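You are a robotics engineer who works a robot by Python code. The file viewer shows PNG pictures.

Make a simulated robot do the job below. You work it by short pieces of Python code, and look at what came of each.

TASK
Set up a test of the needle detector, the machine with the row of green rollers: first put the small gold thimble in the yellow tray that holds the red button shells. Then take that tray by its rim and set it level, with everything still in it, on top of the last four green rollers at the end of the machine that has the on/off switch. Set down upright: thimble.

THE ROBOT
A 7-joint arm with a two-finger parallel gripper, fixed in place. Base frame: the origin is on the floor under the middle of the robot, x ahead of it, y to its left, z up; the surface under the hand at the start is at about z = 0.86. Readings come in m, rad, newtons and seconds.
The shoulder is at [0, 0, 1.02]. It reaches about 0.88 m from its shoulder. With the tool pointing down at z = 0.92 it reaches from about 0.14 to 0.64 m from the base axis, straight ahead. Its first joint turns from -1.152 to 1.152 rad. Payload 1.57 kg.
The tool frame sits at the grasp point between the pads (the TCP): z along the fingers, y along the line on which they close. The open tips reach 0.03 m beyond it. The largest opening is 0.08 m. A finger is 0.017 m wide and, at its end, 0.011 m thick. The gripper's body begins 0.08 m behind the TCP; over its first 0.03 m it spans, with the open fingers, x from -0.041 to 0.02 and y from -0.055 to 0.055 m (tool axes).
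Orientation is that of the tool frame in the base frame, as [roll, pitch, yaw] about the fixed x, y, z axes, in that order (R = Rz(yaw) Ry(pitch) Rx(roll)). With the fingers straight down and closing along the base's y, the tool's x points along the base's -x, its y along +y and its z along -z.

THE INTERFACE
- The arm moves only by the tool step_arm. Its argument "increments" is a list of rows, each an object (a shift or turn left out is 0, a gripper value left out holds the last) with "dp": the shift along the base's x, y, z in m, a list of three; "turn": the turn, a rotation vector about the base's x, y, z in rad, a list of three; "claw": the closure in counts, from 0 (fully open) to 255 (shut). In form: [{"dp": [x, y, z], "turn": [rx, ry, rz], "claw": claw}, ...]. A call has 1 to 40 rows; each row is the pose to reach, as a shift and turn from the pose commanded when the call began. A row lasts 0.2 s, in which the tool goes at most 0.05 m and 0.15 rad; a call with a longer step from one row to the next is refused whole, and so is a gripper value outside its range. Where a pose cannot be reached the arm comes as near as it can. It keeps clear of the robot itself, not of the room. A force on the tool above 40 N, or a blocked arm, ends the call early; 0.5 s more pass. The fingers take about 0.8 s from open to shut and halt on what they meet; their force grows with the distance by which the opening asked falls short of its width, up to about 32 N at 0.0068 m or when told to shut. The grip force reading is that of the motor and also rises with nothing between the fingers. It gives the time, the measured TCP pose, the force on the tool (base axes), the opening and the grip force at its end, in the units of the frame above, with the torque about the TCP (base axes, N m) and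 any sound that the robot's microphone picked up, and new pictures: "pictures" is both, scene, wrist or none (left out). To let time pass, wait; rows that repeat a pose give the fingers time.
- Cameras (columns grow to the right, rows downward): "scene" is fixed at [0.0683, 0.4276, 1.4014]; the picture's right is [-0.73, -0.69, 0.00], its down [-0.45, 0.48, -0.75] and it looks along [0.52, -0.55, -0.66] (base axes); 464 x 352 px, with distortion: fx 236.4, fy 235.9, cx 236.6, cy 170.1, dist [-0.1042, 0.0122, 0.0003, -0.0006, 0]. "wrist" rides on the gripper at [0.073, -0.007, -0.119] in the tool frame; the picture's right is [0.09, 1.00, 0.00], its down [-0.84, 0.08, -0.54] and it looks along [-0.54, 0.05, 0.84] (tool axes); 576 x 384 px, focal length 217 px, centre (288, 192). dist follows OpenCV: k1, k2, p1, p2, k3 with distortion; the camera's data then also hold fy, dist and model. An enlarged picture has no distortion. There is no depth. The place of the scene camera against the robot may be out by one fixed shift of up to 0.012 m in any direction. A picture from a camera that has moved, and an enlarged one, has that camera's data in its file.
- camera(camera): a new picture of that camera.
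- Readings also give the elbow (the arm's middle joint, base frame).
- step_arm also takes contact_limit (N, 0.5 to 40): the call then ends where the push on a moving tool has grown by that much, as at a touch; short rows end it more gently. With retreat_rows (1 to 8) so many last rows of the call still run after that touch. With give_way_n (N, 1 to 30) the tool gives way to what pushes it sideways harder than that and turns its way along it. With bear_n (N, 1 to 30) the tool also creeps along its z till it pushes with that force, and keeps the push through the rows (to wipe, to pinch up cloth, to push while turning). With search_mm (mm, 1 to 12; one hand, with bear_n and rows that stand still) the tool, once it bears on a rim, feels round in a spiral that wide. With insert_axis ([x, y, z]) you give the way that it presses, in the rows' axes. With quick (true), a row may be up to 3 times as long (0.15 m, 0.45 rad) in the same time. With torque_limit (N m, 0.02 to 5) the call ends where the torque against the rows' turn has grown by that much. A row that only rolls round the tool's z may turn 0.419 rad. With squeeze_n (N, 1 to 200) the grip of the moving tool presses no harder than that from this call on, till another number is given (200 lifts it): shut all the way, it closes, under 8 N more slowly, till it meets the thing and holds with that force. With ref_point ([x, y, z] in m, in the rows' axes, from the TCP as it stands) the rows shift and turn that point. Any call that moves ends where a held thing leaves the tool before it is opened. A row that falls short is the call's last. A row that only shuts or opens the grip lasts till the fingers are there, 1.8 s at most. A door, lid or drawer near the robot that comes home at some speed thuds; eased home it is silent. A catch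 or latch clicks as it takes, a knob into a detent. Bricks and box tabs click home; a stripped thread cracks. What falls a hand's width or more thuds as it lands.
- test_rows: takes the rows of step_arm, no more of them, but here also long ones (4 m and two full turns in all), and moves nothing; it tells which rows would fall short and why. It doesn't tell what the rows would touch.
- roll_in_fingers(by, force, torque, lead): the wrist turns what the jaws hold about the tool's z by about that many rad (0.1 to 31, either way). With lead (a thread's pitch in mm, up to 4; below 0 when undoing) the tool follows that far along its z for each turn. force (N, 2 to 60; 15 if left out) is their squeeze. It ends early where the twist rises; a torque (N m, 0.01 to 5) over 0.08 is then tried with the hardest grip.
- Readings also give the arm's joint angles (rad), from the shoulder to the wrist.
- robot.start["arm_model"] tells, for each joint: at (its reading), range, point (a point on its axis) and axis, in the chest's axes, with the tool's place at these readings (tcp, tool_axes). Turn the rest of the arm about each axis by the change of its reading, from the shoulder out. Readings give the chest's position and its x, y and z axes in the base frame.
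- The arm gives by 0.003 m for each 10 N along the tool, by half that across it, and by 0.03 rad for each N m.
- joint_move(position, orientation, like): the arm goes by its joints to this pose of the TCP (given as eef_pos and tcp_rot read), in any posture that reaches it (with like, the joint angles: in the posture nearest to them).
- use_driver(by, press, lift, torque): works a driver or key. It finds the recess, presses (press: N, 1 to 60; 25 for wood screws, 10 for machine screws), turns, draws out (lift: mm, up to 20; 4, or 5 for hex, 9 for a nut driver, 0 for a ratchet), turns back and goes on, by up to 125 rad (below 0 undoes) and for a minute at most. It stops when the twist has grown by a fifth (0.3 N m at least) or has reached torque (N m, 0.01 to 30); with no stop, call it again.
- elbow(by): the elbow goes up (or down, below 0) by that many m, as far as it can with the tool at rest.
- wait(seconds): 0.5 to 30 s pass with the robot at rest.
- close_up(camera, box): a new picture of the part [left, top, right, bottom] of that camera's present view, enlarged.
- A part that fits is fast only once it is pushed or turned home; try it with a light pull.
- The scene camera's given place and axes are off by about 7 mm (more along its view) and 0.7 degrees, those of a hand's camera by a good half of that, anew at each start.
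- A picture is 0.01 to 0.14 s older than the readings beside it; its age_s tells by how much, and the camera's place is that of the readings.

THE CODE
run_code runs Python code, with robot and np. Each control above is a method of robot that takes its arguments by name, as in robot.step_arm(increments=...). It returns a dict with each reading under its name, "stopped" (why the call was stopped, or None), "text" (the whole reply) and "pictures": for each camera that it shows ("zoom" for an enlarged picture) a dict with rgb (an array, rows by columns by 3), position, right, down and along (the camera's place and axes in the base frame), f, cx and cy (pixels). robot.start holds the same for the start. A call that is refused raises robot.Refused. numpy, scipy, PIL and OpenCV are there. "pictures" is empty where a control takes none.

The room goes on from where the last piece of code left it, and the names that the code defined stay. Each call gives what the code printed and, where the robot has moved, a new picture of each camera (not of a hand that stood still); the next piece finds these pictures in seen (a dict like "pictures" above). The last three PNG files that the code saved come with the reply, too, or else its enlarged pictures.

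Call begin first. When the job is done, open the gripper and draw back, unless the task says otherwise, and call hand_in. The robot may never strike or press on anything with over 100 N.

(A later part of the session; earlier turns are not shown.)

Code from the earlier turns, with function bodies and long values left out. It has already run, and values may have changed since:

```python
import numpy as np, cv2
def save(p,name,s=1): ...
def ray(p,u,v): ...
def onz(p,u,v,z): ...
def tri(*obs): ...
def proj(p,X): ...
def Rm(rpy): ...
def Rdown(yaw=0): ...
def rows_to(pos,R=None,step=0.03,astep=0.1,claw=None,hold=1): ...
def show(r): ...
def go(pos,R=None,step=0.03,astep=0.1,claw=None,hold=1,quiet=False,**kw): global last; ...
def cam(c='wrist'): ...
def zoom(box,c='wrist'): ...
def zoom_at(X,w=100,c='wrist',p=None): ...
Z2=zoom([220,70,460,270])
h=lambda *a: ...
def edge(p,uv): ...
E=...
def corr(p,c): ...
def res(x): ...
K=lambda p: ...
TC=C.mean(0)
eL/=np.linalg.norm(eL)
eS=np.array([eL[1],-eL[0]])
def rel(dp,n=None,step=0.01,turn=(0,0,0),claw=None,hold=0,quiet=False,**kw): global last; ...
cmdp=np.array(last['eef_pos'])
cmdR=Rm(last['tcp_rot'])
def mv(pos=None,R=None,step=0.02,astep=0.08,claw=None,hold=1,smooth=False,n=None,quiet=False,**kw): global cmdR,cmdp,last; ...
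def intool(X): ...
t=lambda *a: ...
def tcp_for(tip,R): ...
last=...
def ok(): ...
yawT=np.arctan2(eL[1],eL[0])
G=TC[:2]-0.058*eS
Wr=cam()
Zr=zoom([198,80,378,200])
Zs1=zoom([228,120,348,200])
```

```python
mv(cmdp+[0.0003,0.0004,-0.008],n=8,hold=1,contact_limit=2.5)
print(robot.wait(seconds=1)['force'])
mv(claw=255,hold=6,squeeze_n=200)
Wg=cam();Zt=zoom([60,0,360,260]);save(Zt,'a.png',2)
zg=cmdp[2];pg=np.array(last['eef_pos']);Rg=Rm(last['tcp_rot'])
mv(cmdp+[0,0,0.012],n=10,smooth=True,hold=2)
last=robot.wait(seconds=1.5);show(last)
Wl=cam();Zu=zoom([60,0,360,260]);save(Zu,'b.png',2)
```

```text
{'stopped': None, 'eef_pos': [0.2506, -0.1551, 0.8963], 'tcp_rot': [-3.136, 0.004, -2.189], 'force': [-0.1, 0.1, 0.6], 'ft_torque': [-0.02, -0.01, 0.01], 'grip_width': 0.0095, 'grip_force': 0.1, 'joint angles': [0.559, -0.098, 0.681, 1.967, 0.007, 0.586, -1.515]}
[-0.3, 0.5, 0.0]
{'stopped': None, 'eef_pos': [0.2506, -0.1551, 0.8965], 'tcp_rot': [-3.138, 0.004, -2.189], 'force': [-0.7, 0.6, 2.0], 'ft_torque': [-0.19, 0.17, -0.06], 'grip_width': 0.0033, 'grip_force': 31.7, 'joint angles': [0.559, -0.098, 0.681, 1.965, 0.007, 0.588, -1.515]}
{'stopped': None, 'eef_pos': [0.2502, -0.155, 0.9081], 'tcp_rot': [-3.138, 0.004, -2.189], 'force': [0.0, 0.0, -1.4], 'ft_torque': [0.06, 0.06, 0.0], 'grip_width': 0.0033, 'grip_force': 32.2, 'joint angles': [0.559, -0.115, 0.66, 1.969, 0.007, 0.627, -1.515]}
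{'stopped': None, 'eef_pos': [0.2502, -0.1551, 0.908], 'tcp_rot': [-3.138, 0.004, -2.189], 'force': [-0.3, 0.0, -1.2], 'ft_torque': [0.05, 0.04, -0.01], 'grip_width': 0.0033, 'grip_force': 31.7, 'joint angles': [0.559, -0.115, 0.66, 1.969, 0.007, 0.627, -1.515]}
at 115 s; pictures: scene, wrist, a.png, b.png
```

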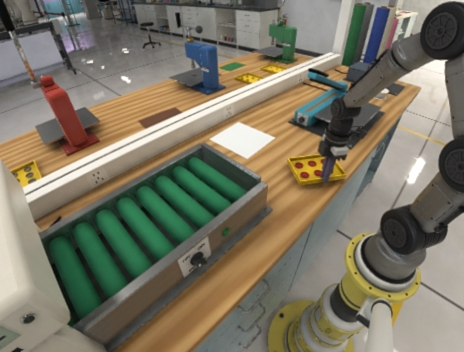

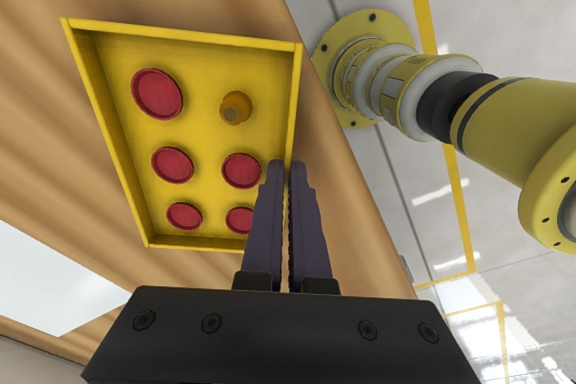

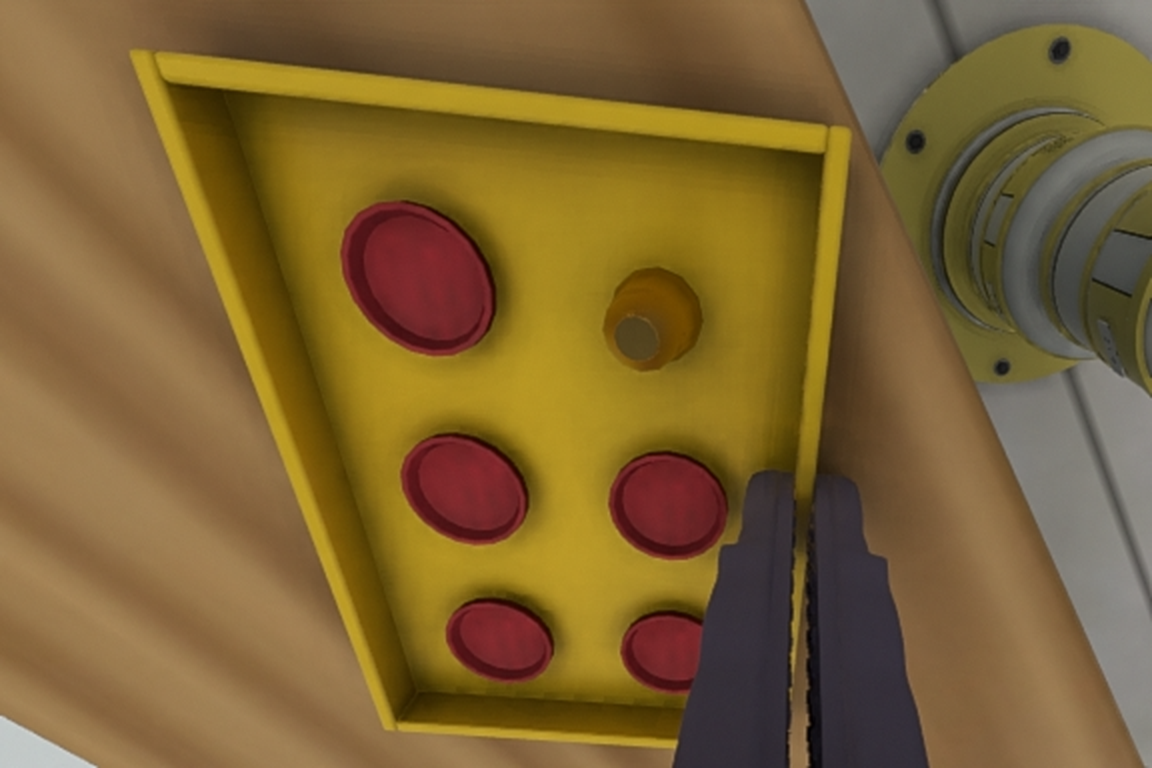

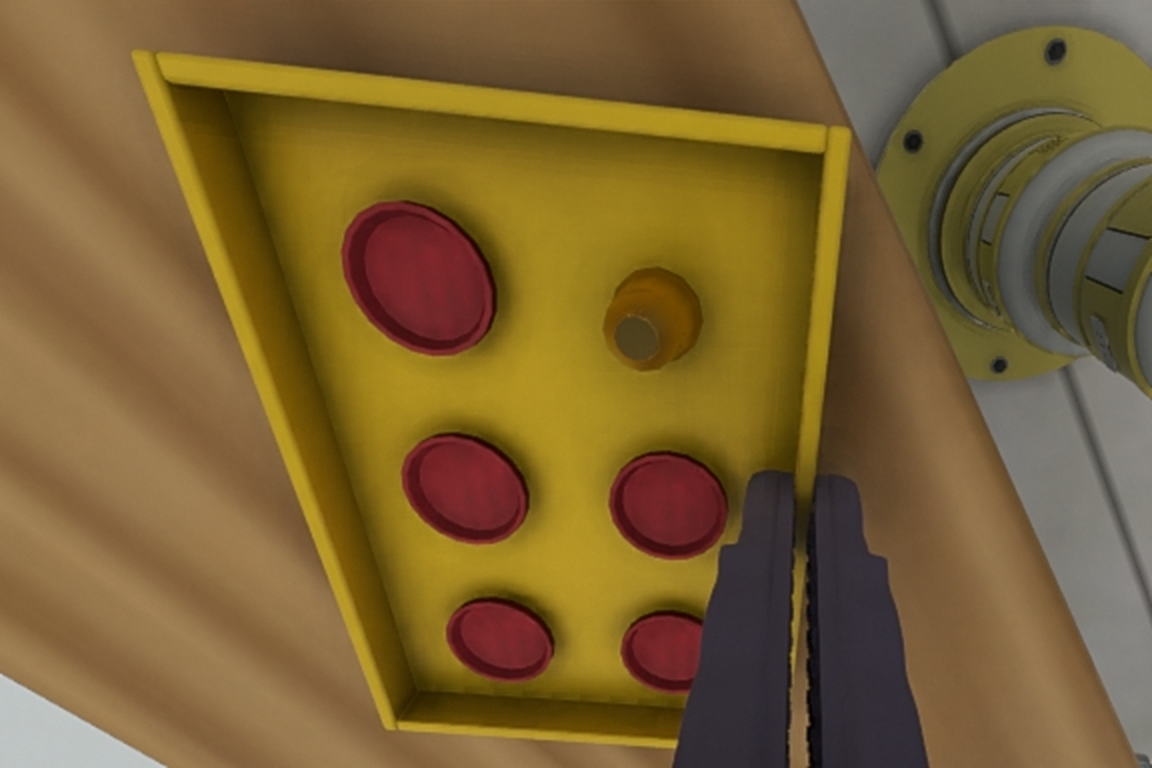

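```python
for k,e in E.items():
    A=[];b=[]
    for p,uv,s in e:
        o,n=edge(K(p),uv);A.append([n[0],n[1],s]);b.append(n@o)
    print(k,np.linalg.lstsq(np.array(A),np.array(b),rcond=None)[0])
print('rails',onz(K(Z2),*h(650,682),.965),onz(K(Z2),*h(650,235),.965))
Rg_inv=Rg.inv()
TCt=[Rg_inv.apply(onz(K(Zt),*h(*uv),.88)-pg) for uv in [(131,49),(851,128),(387,729)]];print(TCt)
print('centre in tool',(TCt[1]+TCt[2])/2)
dest=np.array([0.401,0.193,1.04]);RD=Rdown(np.pi/2)
print(robot.test_rows(increments=[{'dp':[0,0,1.04-cmdp[2]]}]+[{'dp':(np.array([*dest[:2],z])-cmdp).tolist(),'turn':(RD*cmdR.inv()).as_rotvec().tolist()} for z in (1.04,0.98)])['text'])
mv([*cmdp[:2],0.96],n=14,smooth=True)
if last['stopped'] is None and last['grip_width']>0.002: mv([*cmdp[:2],1.04],n=18,smooth=True)
Zv=zoom([60,0,360,260]);save(Zv,'a.png',1.5)
```

```text
1 [0.1068 0.9231 0.0232]
2 [0.1648 0.9232 0.0239]
3 [0.2243 0.9259 0.0234]
4 [0.2824 0.9263 0.0234]
5 [0.3413 0.9262 0.0229]
rails [0.5792 0.2924 0.965 ] [0.3396 0.2263 0.965 ]
[array([ 0.0828, -0.1157,  0.0166]), array([0.083 , 0.0027, 0.0162]), array([-0.0785, -0.1176,  0.0172])]
centre in tool [ 0.0023 -0.0575  0.0167]
every row is in reach
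{'stopped': None, 'eef_pos': [0.2507, -0.1543, 0.9598], 'tcp_rot': [-3.138, 0.004, -2.189], 'force': [0.3, -0.1, -1.2], 'ft_torque': [0.03, 0.06, 0.02], 'grip_width': 0.0033, 'grip_force': 32.0, 'joint angles': [0.555, -0.175, 0.564, 1.951, 0.005, 0.799, -1.51]}
{'stopped': None, 'eef_pos': [0.2502, -0.156, 1.0394], 'tcp_rot': [-3.138, 0.004, -2.189], 'force': [0.0, -0.3, -1.1], 'ft_torque': [0.07, 0.06, 0.0], 'grip_width': 0.0033, 'grip_force': 31.7, 'joint angles': [0.559, -0.22, 0.424, 1.868, 0.003, 1.066, -1.513]}
at 122 s; pictures: scene, wrist, a.png
```

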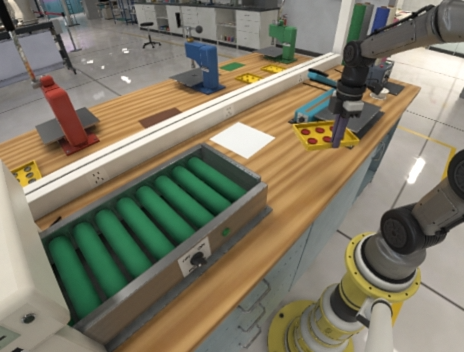

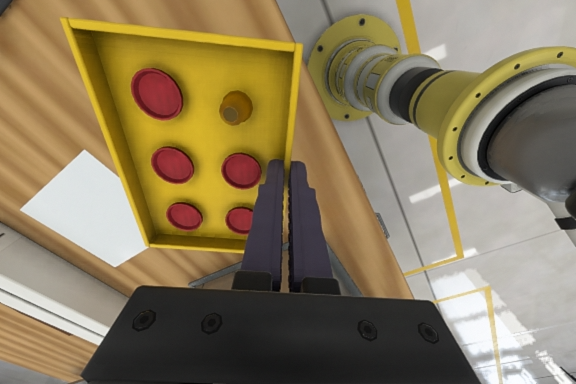

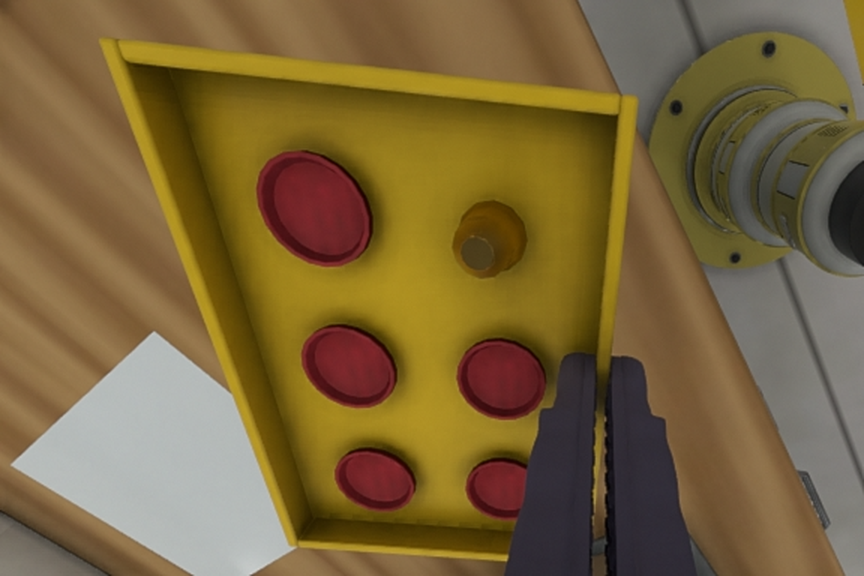

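```python
dest=np.array([0.402,0.196,1.04])
mv(dest,RD,n=39,smooth=True,hold=1)
Ww=cam();save(Ww,'a.png',2)
Zs=zoom_at([0.46,0.195,0.97],200,c='scene');save(Zs,'b.png',2)
```

```text
{'stopped': None, 'eef_pos': [0.4014, 0.1949, 1.0397], 'tcp_rot': [-3.139, 0.005, -1.573], 'force': [-0.4, -0.3, -2.2], 'ft_torque': [0.01, 0.07, 0.01], 'grip_width': 0.0033, 'grip_force': 32.5, 'joint angles': [-0.45, 0.234, 0.326, 1.389, 0.003, 1.187, -1.121]}
at 130 s; pictures: scene, wrist, a.png, b.png
```

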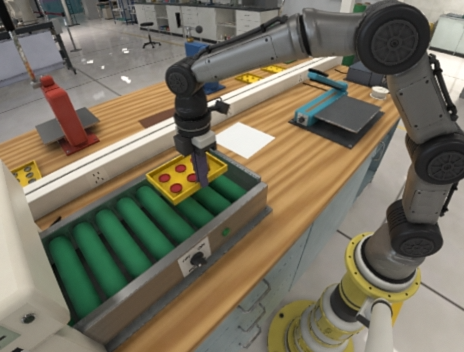

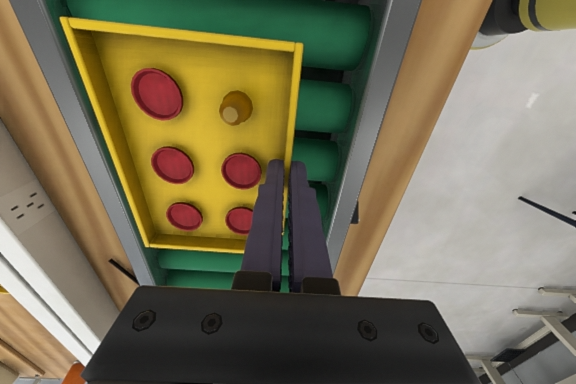

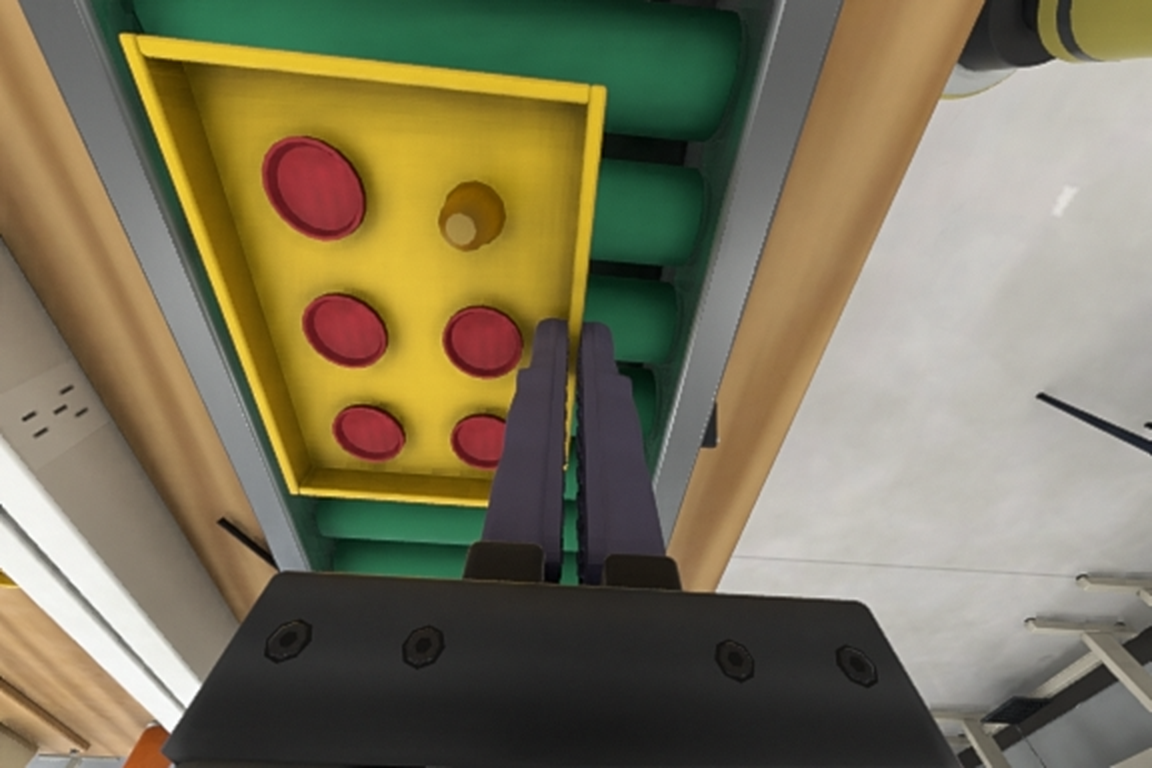

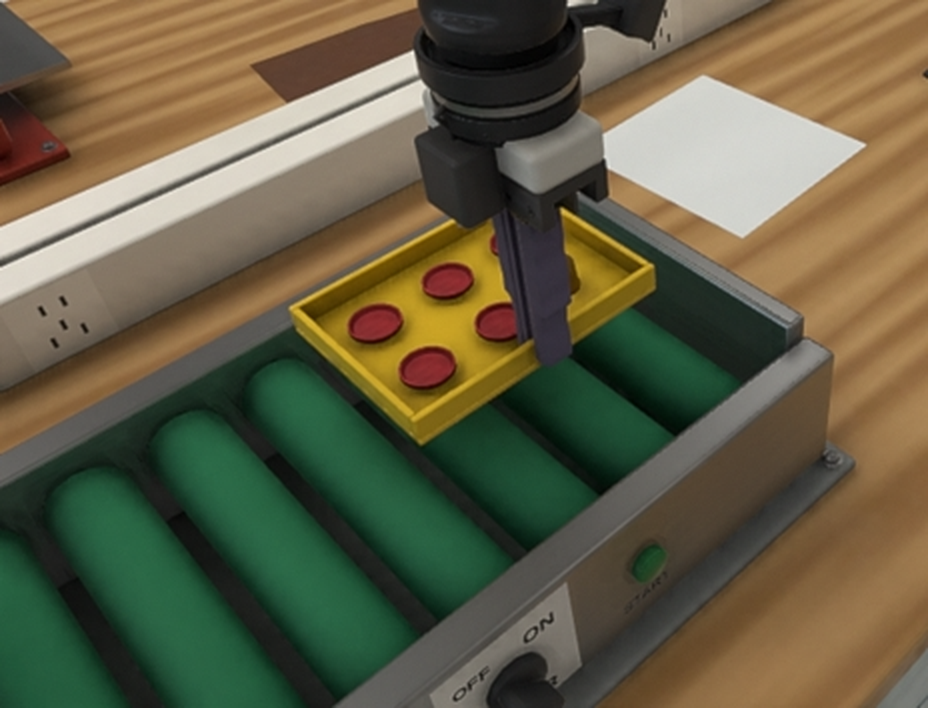

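```python
mv([*dest[:2],0.996],n=16,smooth=True,contact_limit=3)
last=robot.wait(seconds=1);show(last)
mv([*dest[:2],0.978],n=36,hold=0,contact_limit=2)
last=robot.wait(seconds=1);show(last)
Wx=cam();save(Wx,'a.png',2)
Zs=zoom_at([0.46,0.195,0.96],160,c='scene');save(Zs,'b.png',2)
```

```text
{'stopped': None, 'eef_pos': [0.3997, 0.1945, 0.9969], 'tcp_rot': [-3.139, 0.005, -1.573], 'force': [0.6, -0.4, -1.7], 'ft_torque': [0.04, 0.09, 0.0], 'grip_width': 0.0033, 'grip_force': 32.0, 'joint angles': [-0.452, 0.241, 0.389, 1.445, 0.003, 1.061, -1.119]}
{'stopped': None, 'eef_pos': [0.3996, 0.1945, 0.9969], 'tcp_rot': [-3.139, 0.005, -1.573], 'force': [0.2, -0.1, -0.8], 'ft_torque': [0.01, 0.06, 0.0], 'grip_width': 0.0033, 'grip_force': 32.3, 'joint angles': [-0.452, 0.241, 0.389, 1.445, 0.003, 1.061, -1.119]}
{'stopped': "stopped in row 32: the force on the tool changed by as much as was asked; the commanded pose now lies on the row's line, as far along as the tool got", 'eef_pos': [0.4004, 0.1945, 0.9799], 'tcp_rot': [-3.137, 0.003, -1.573], 'force': [0.8, -0.8, 0.1], 'ft_torque': [0.01, 0.09, 0.0], 'grip_width': 0.0033, 'grip_force': 31.5, 'joint angles': [-0.452, 0.25, 0.408, 1.457, 0.002, 1.019, -1.119]}
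{'stopped': None, 'eef_pos': [0.4003, 0.1946, 0.9799], 'tcp_rot': [-3.137, 0.003, -1.573], 'force': [0.8, -0.5, 0.3], 'ft_torque': [-0.01, 0.07, -0.02], 'grip_width': 0.0033, 'grip_force': 32.3, 'joint angles': [-0.452, 0.25, 0.408, 1.457, 0.002, 1.019, -1.119]}
at 142 s; pictures: scene, wrist, a.png, b.png
```

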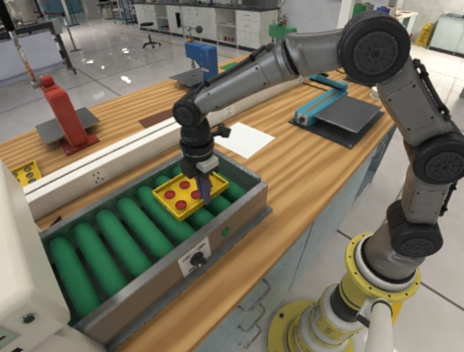

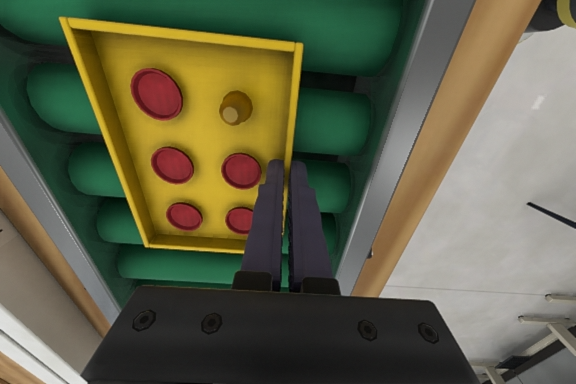

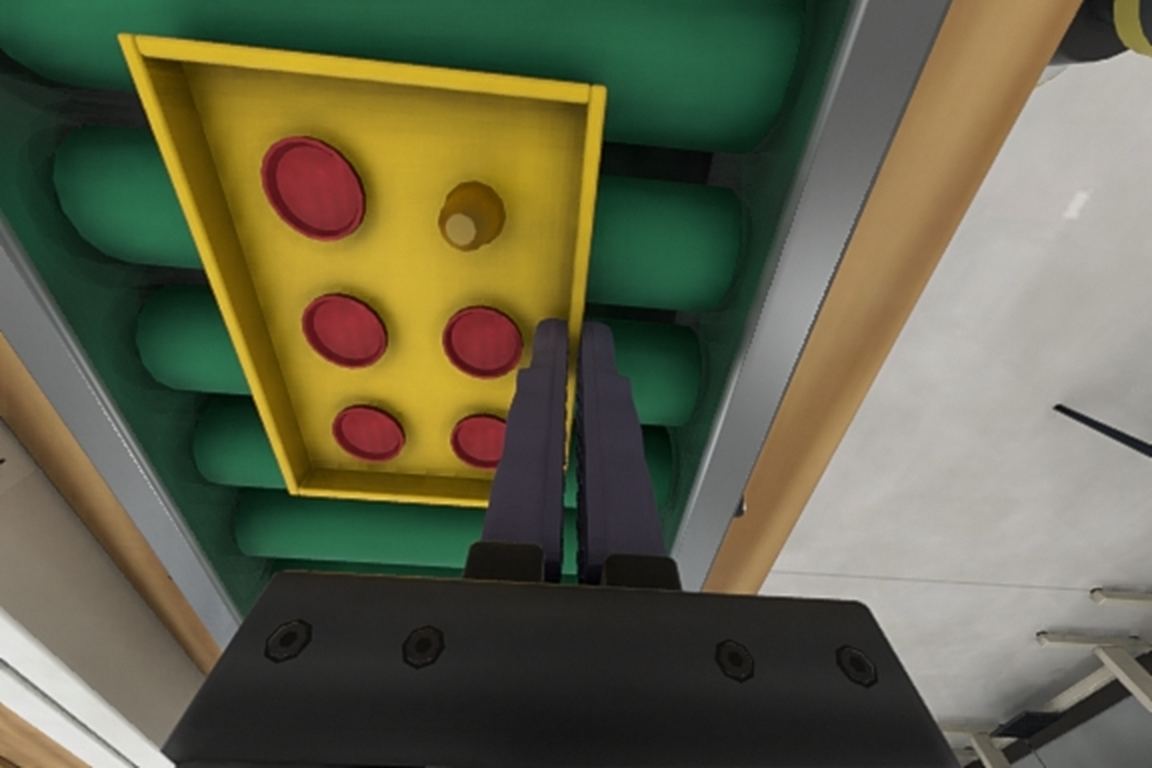

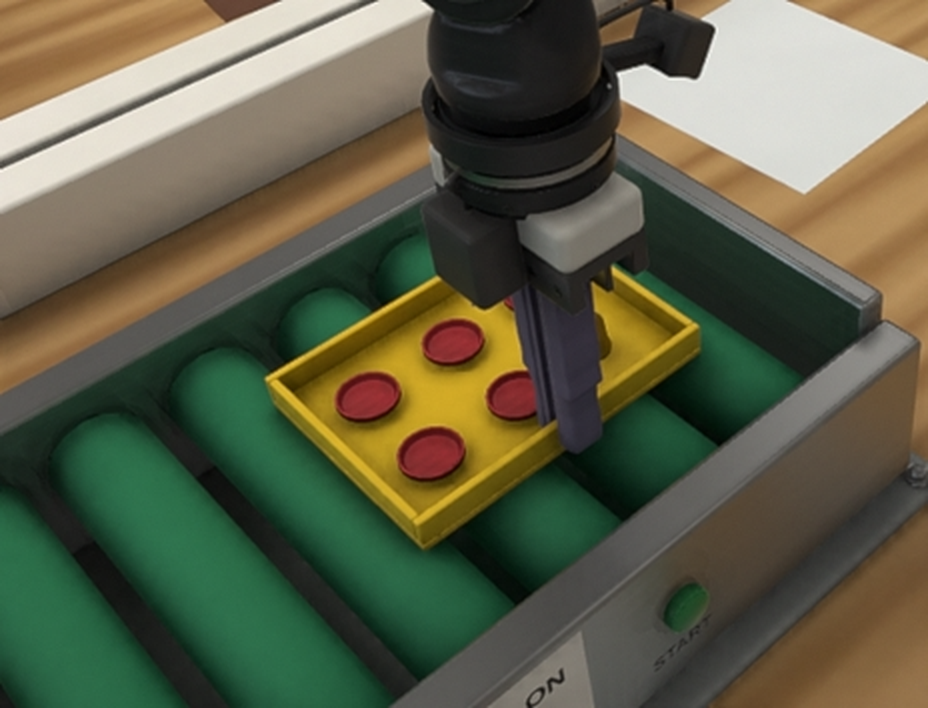

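```python
robot.step_arm(increments=[{'claw':c} for c in (238,238,228,228,228,228)])
last=robot.wait(seconds=1);show(last)
Zy=zoom([60,0,360,260]);save(Zy,'a.png',1.5)
mv(cmdp+[0,0,0.03],n=12,smooth=True,contact_limit=2.5)
Zz=zoom([60,0,360,260]);save(Zz,'b.png',1.5)
```

```text
{'stopped': None, 'eef_pos': [0.4002, 0.1946, 0.9799], 'tcp_rot': [-3.137, 0.003, -1.573], 'force': [-0.2, 0.1, 0.1], 'ft_torque': [0.02, 0.0, 0.01], 'grip_width': 0.0091, 'grip_force': 0.1, 'joint angles': [-0.452, 0.25, 0.408, 1.457, 0.002, 1.019, -1.119]}
{'stopped': None, 'eef_pos': [0.4017, 0.1932, 1.0112], 'tcp_rot': [-3.137, 0.003, -1.573], 'force': [0.7, 0.1, -0.4], 'ft_torque': [0.03, 0.03, -0.04], 'grip_width': 0.0091, 'grip_force': 0.1, 'joint angles': [-0.45, 0.237, 0.368, 1.426, 0.002, 1.105, -1.121]}
at 147 s; pictures: scene, wrist, a.png, b.png
```

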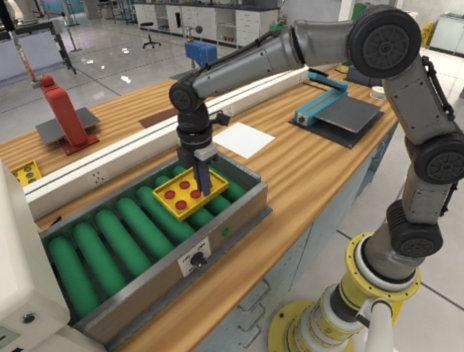

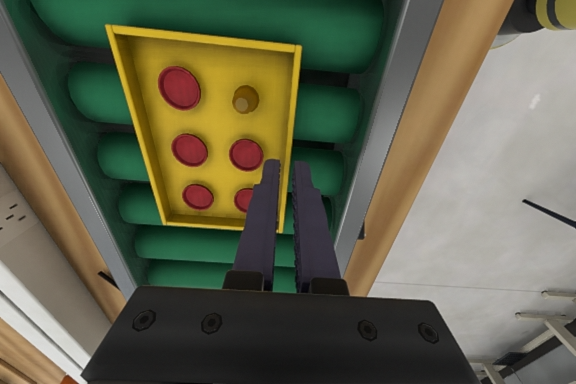

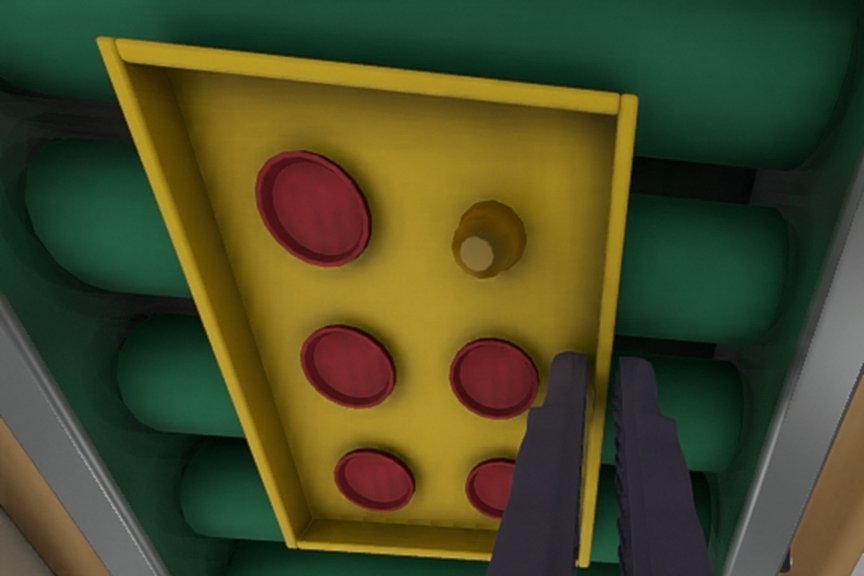

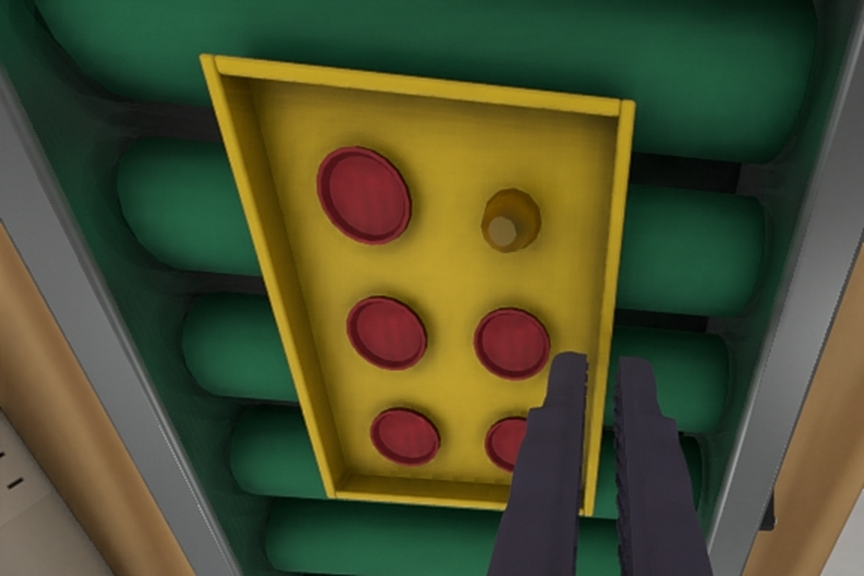

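```python
mv(cmdp+[0,0,0.09],n=8,smooth=True)
mv([0.39,0.17,1.14],Rdown(0),astep=0.1,claw=0)
last=robot.wait(seconds=5)
F=zoom([170,60,410,260]);save(F,'a.png',2)
Zs=zoom_at([0.44,0.195,0.94],160,c='scene');save(Zs,'b.png',2)
```

```text
{'stopped': None, 'eef_pos': [0.4024, 0.196, 1.1013], 'tcp_rot': [-3.137, 0.003, -1.573], 'force': [0.1, -0.1, -0.1], 'ft_torque': [0.04, 0.05, 0.01], 'grip_width': 0.0091, 'grip_force': 0.0, 'joint angles': [-0.452, 0.244, 0.237, 1.285, 0.002, 1.372, -1.119]}
{'stopped': None, 'eef_pos': [0.3893, 0.1684, 1.1417], 'tcp_rot': [-3.137, 0.009, -3.138], 'force': [0.8, 0.4, 0.0], 'ft_torque': [-0.01, -0.02, 0.01], 'grip_width': 0.0799, 'grip_force': 0.1, 'joint angles': [-0.415, 0.19, 0.199, 1.276, -0.009, 1.471, 0.412]}
at 158 s; pictures: scene, wrist, a.png, b.png
```

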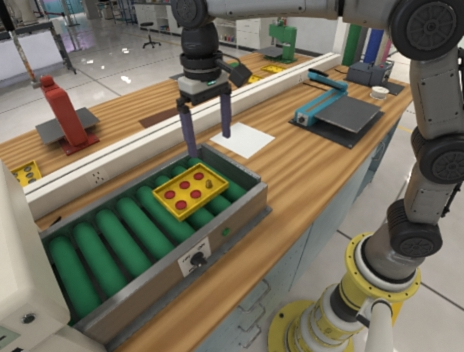

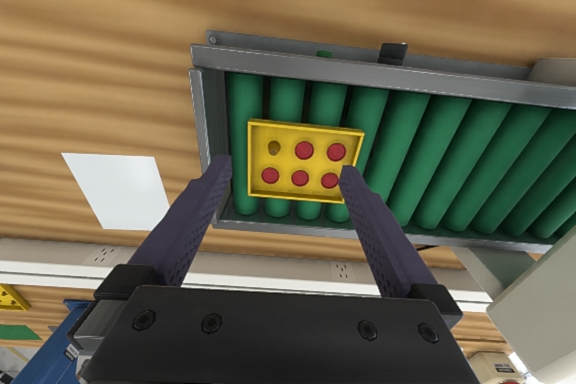

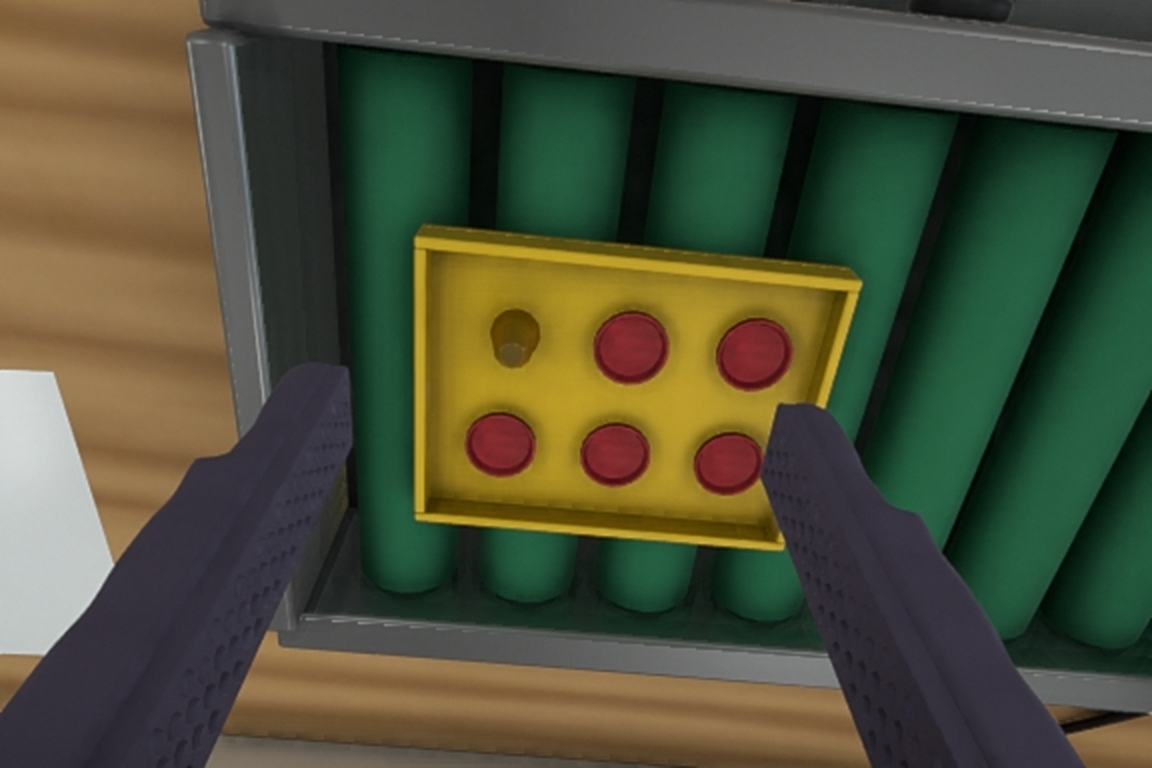

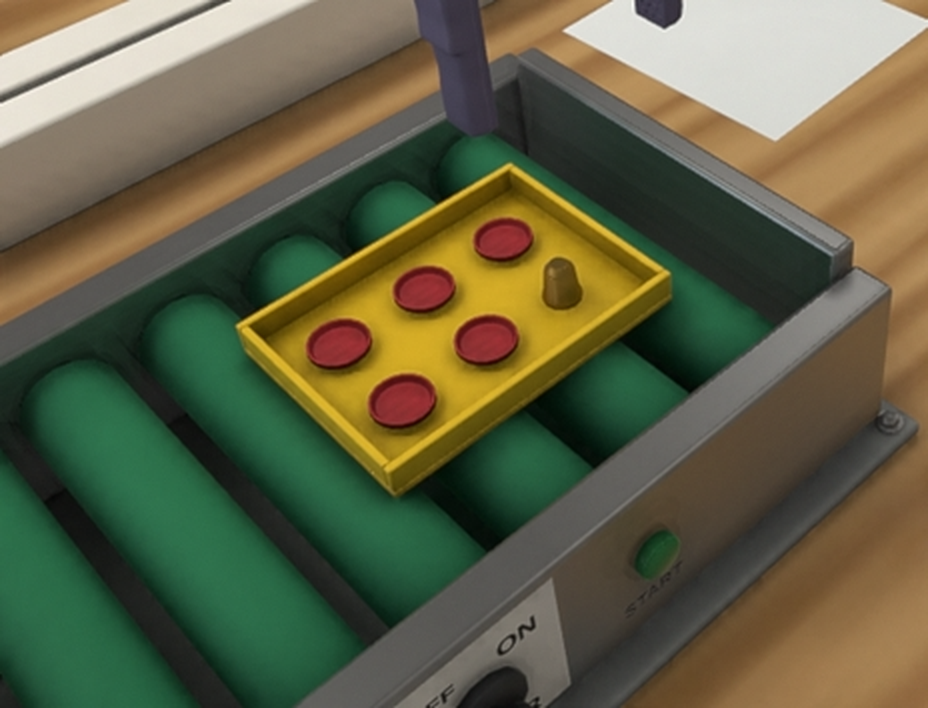

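```python
for a,b in [((415,236),(635,100)),((415,519),(200,55)),((782,549),(328,499)),((862,282),(594,516))]:
    print(onz(K(F),*h(*a),0.9635),tri((K(F),*h(*a)),(K(Zz),*t(*b))))
mv([0.35,-0.05,1.16],n=12,smooth=True)
last=robot.wait(seconds=5)
Zs2=zoom_at([0.44,0.195,0.94],160,c='scene');save(Zs2,'a.png',2)
print(np.abs(Zs2['rgb'][100:260,110:350].astype(int)-Zs['rgb'][100:260,110:350]).mean())
save(zoom([170,230,230,285],'scene'),'b.png')
```

```text
[0.3975 0.1156 0.9635] (array([0.3988, 0.1147, 0.9591]), array([0.0001, 0.0001]))
[0.5185 0.1152 0.9635] (array([0.5175, 0.1154, 0.9648]), array([0.0001, 0.0001]))
[0.5182 0.2759 0.9635] (array([0.5175, 0.2751, 0.9661]), array([0.001, 0.001]))
[0.3979 0.2756 0.9635] (array([0.3976, 0.2751, 0.9657]), array([0.0005, 0.0005]))
{'stopped': None, 'eef_pos': [0.3496, -0.0513, 1.1609], 'tcp_rot': [-3.135, 0.006, -3.135], 'force': [0.6, -0.6, -0.2], 'ft_torque': [0.02, 0.0, 0.03], 'grip_width': 0.0799, 'grip_force': 0.1, 'joint angles': [0.141, -0.026, 0.225, 1.468, -0.003, 1.468, -0.148]}
4.31046875
at 166 s; pictures: scene, wrist, a.png, b.png
```

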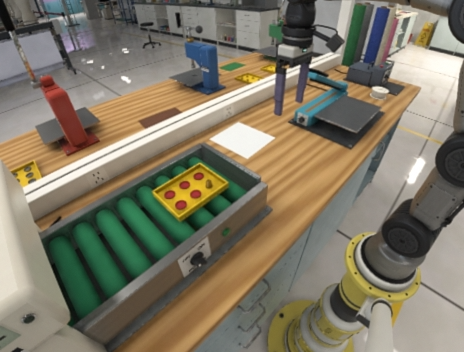

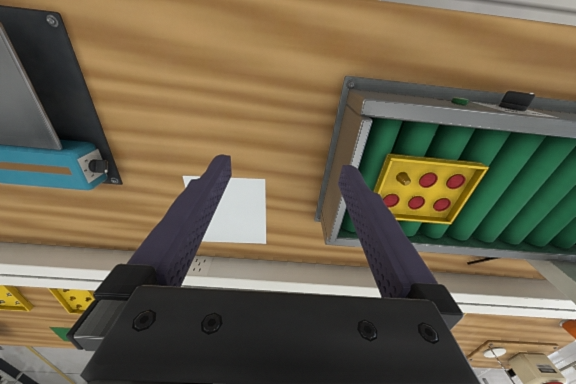

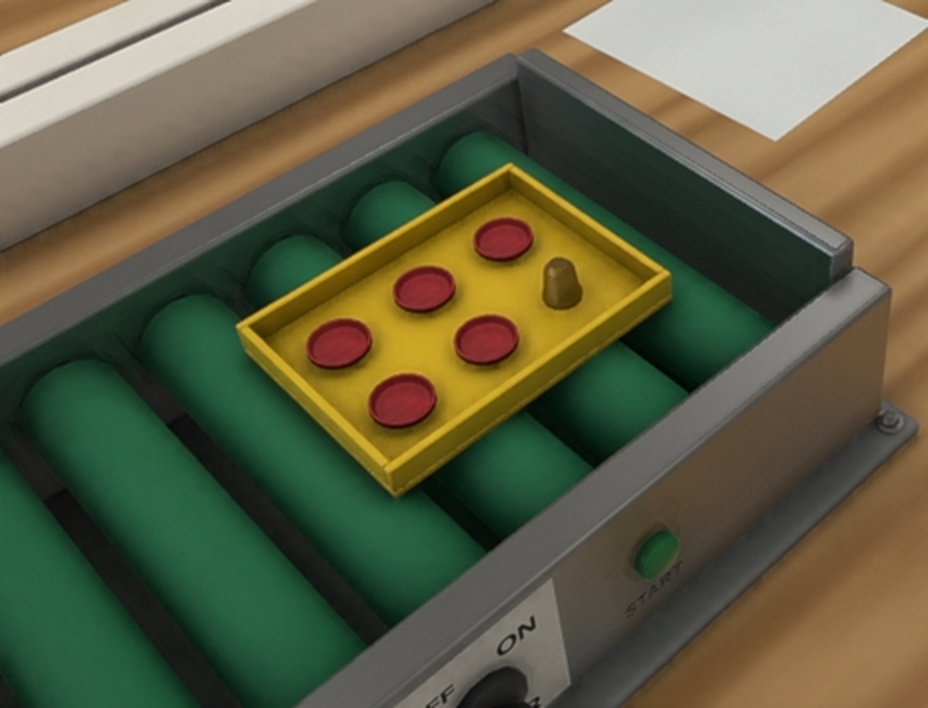

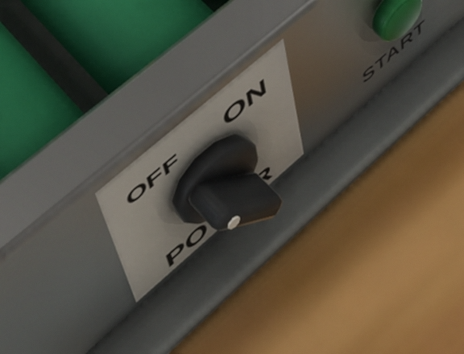

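Request:
hand_in()

```text
Handed in.
```

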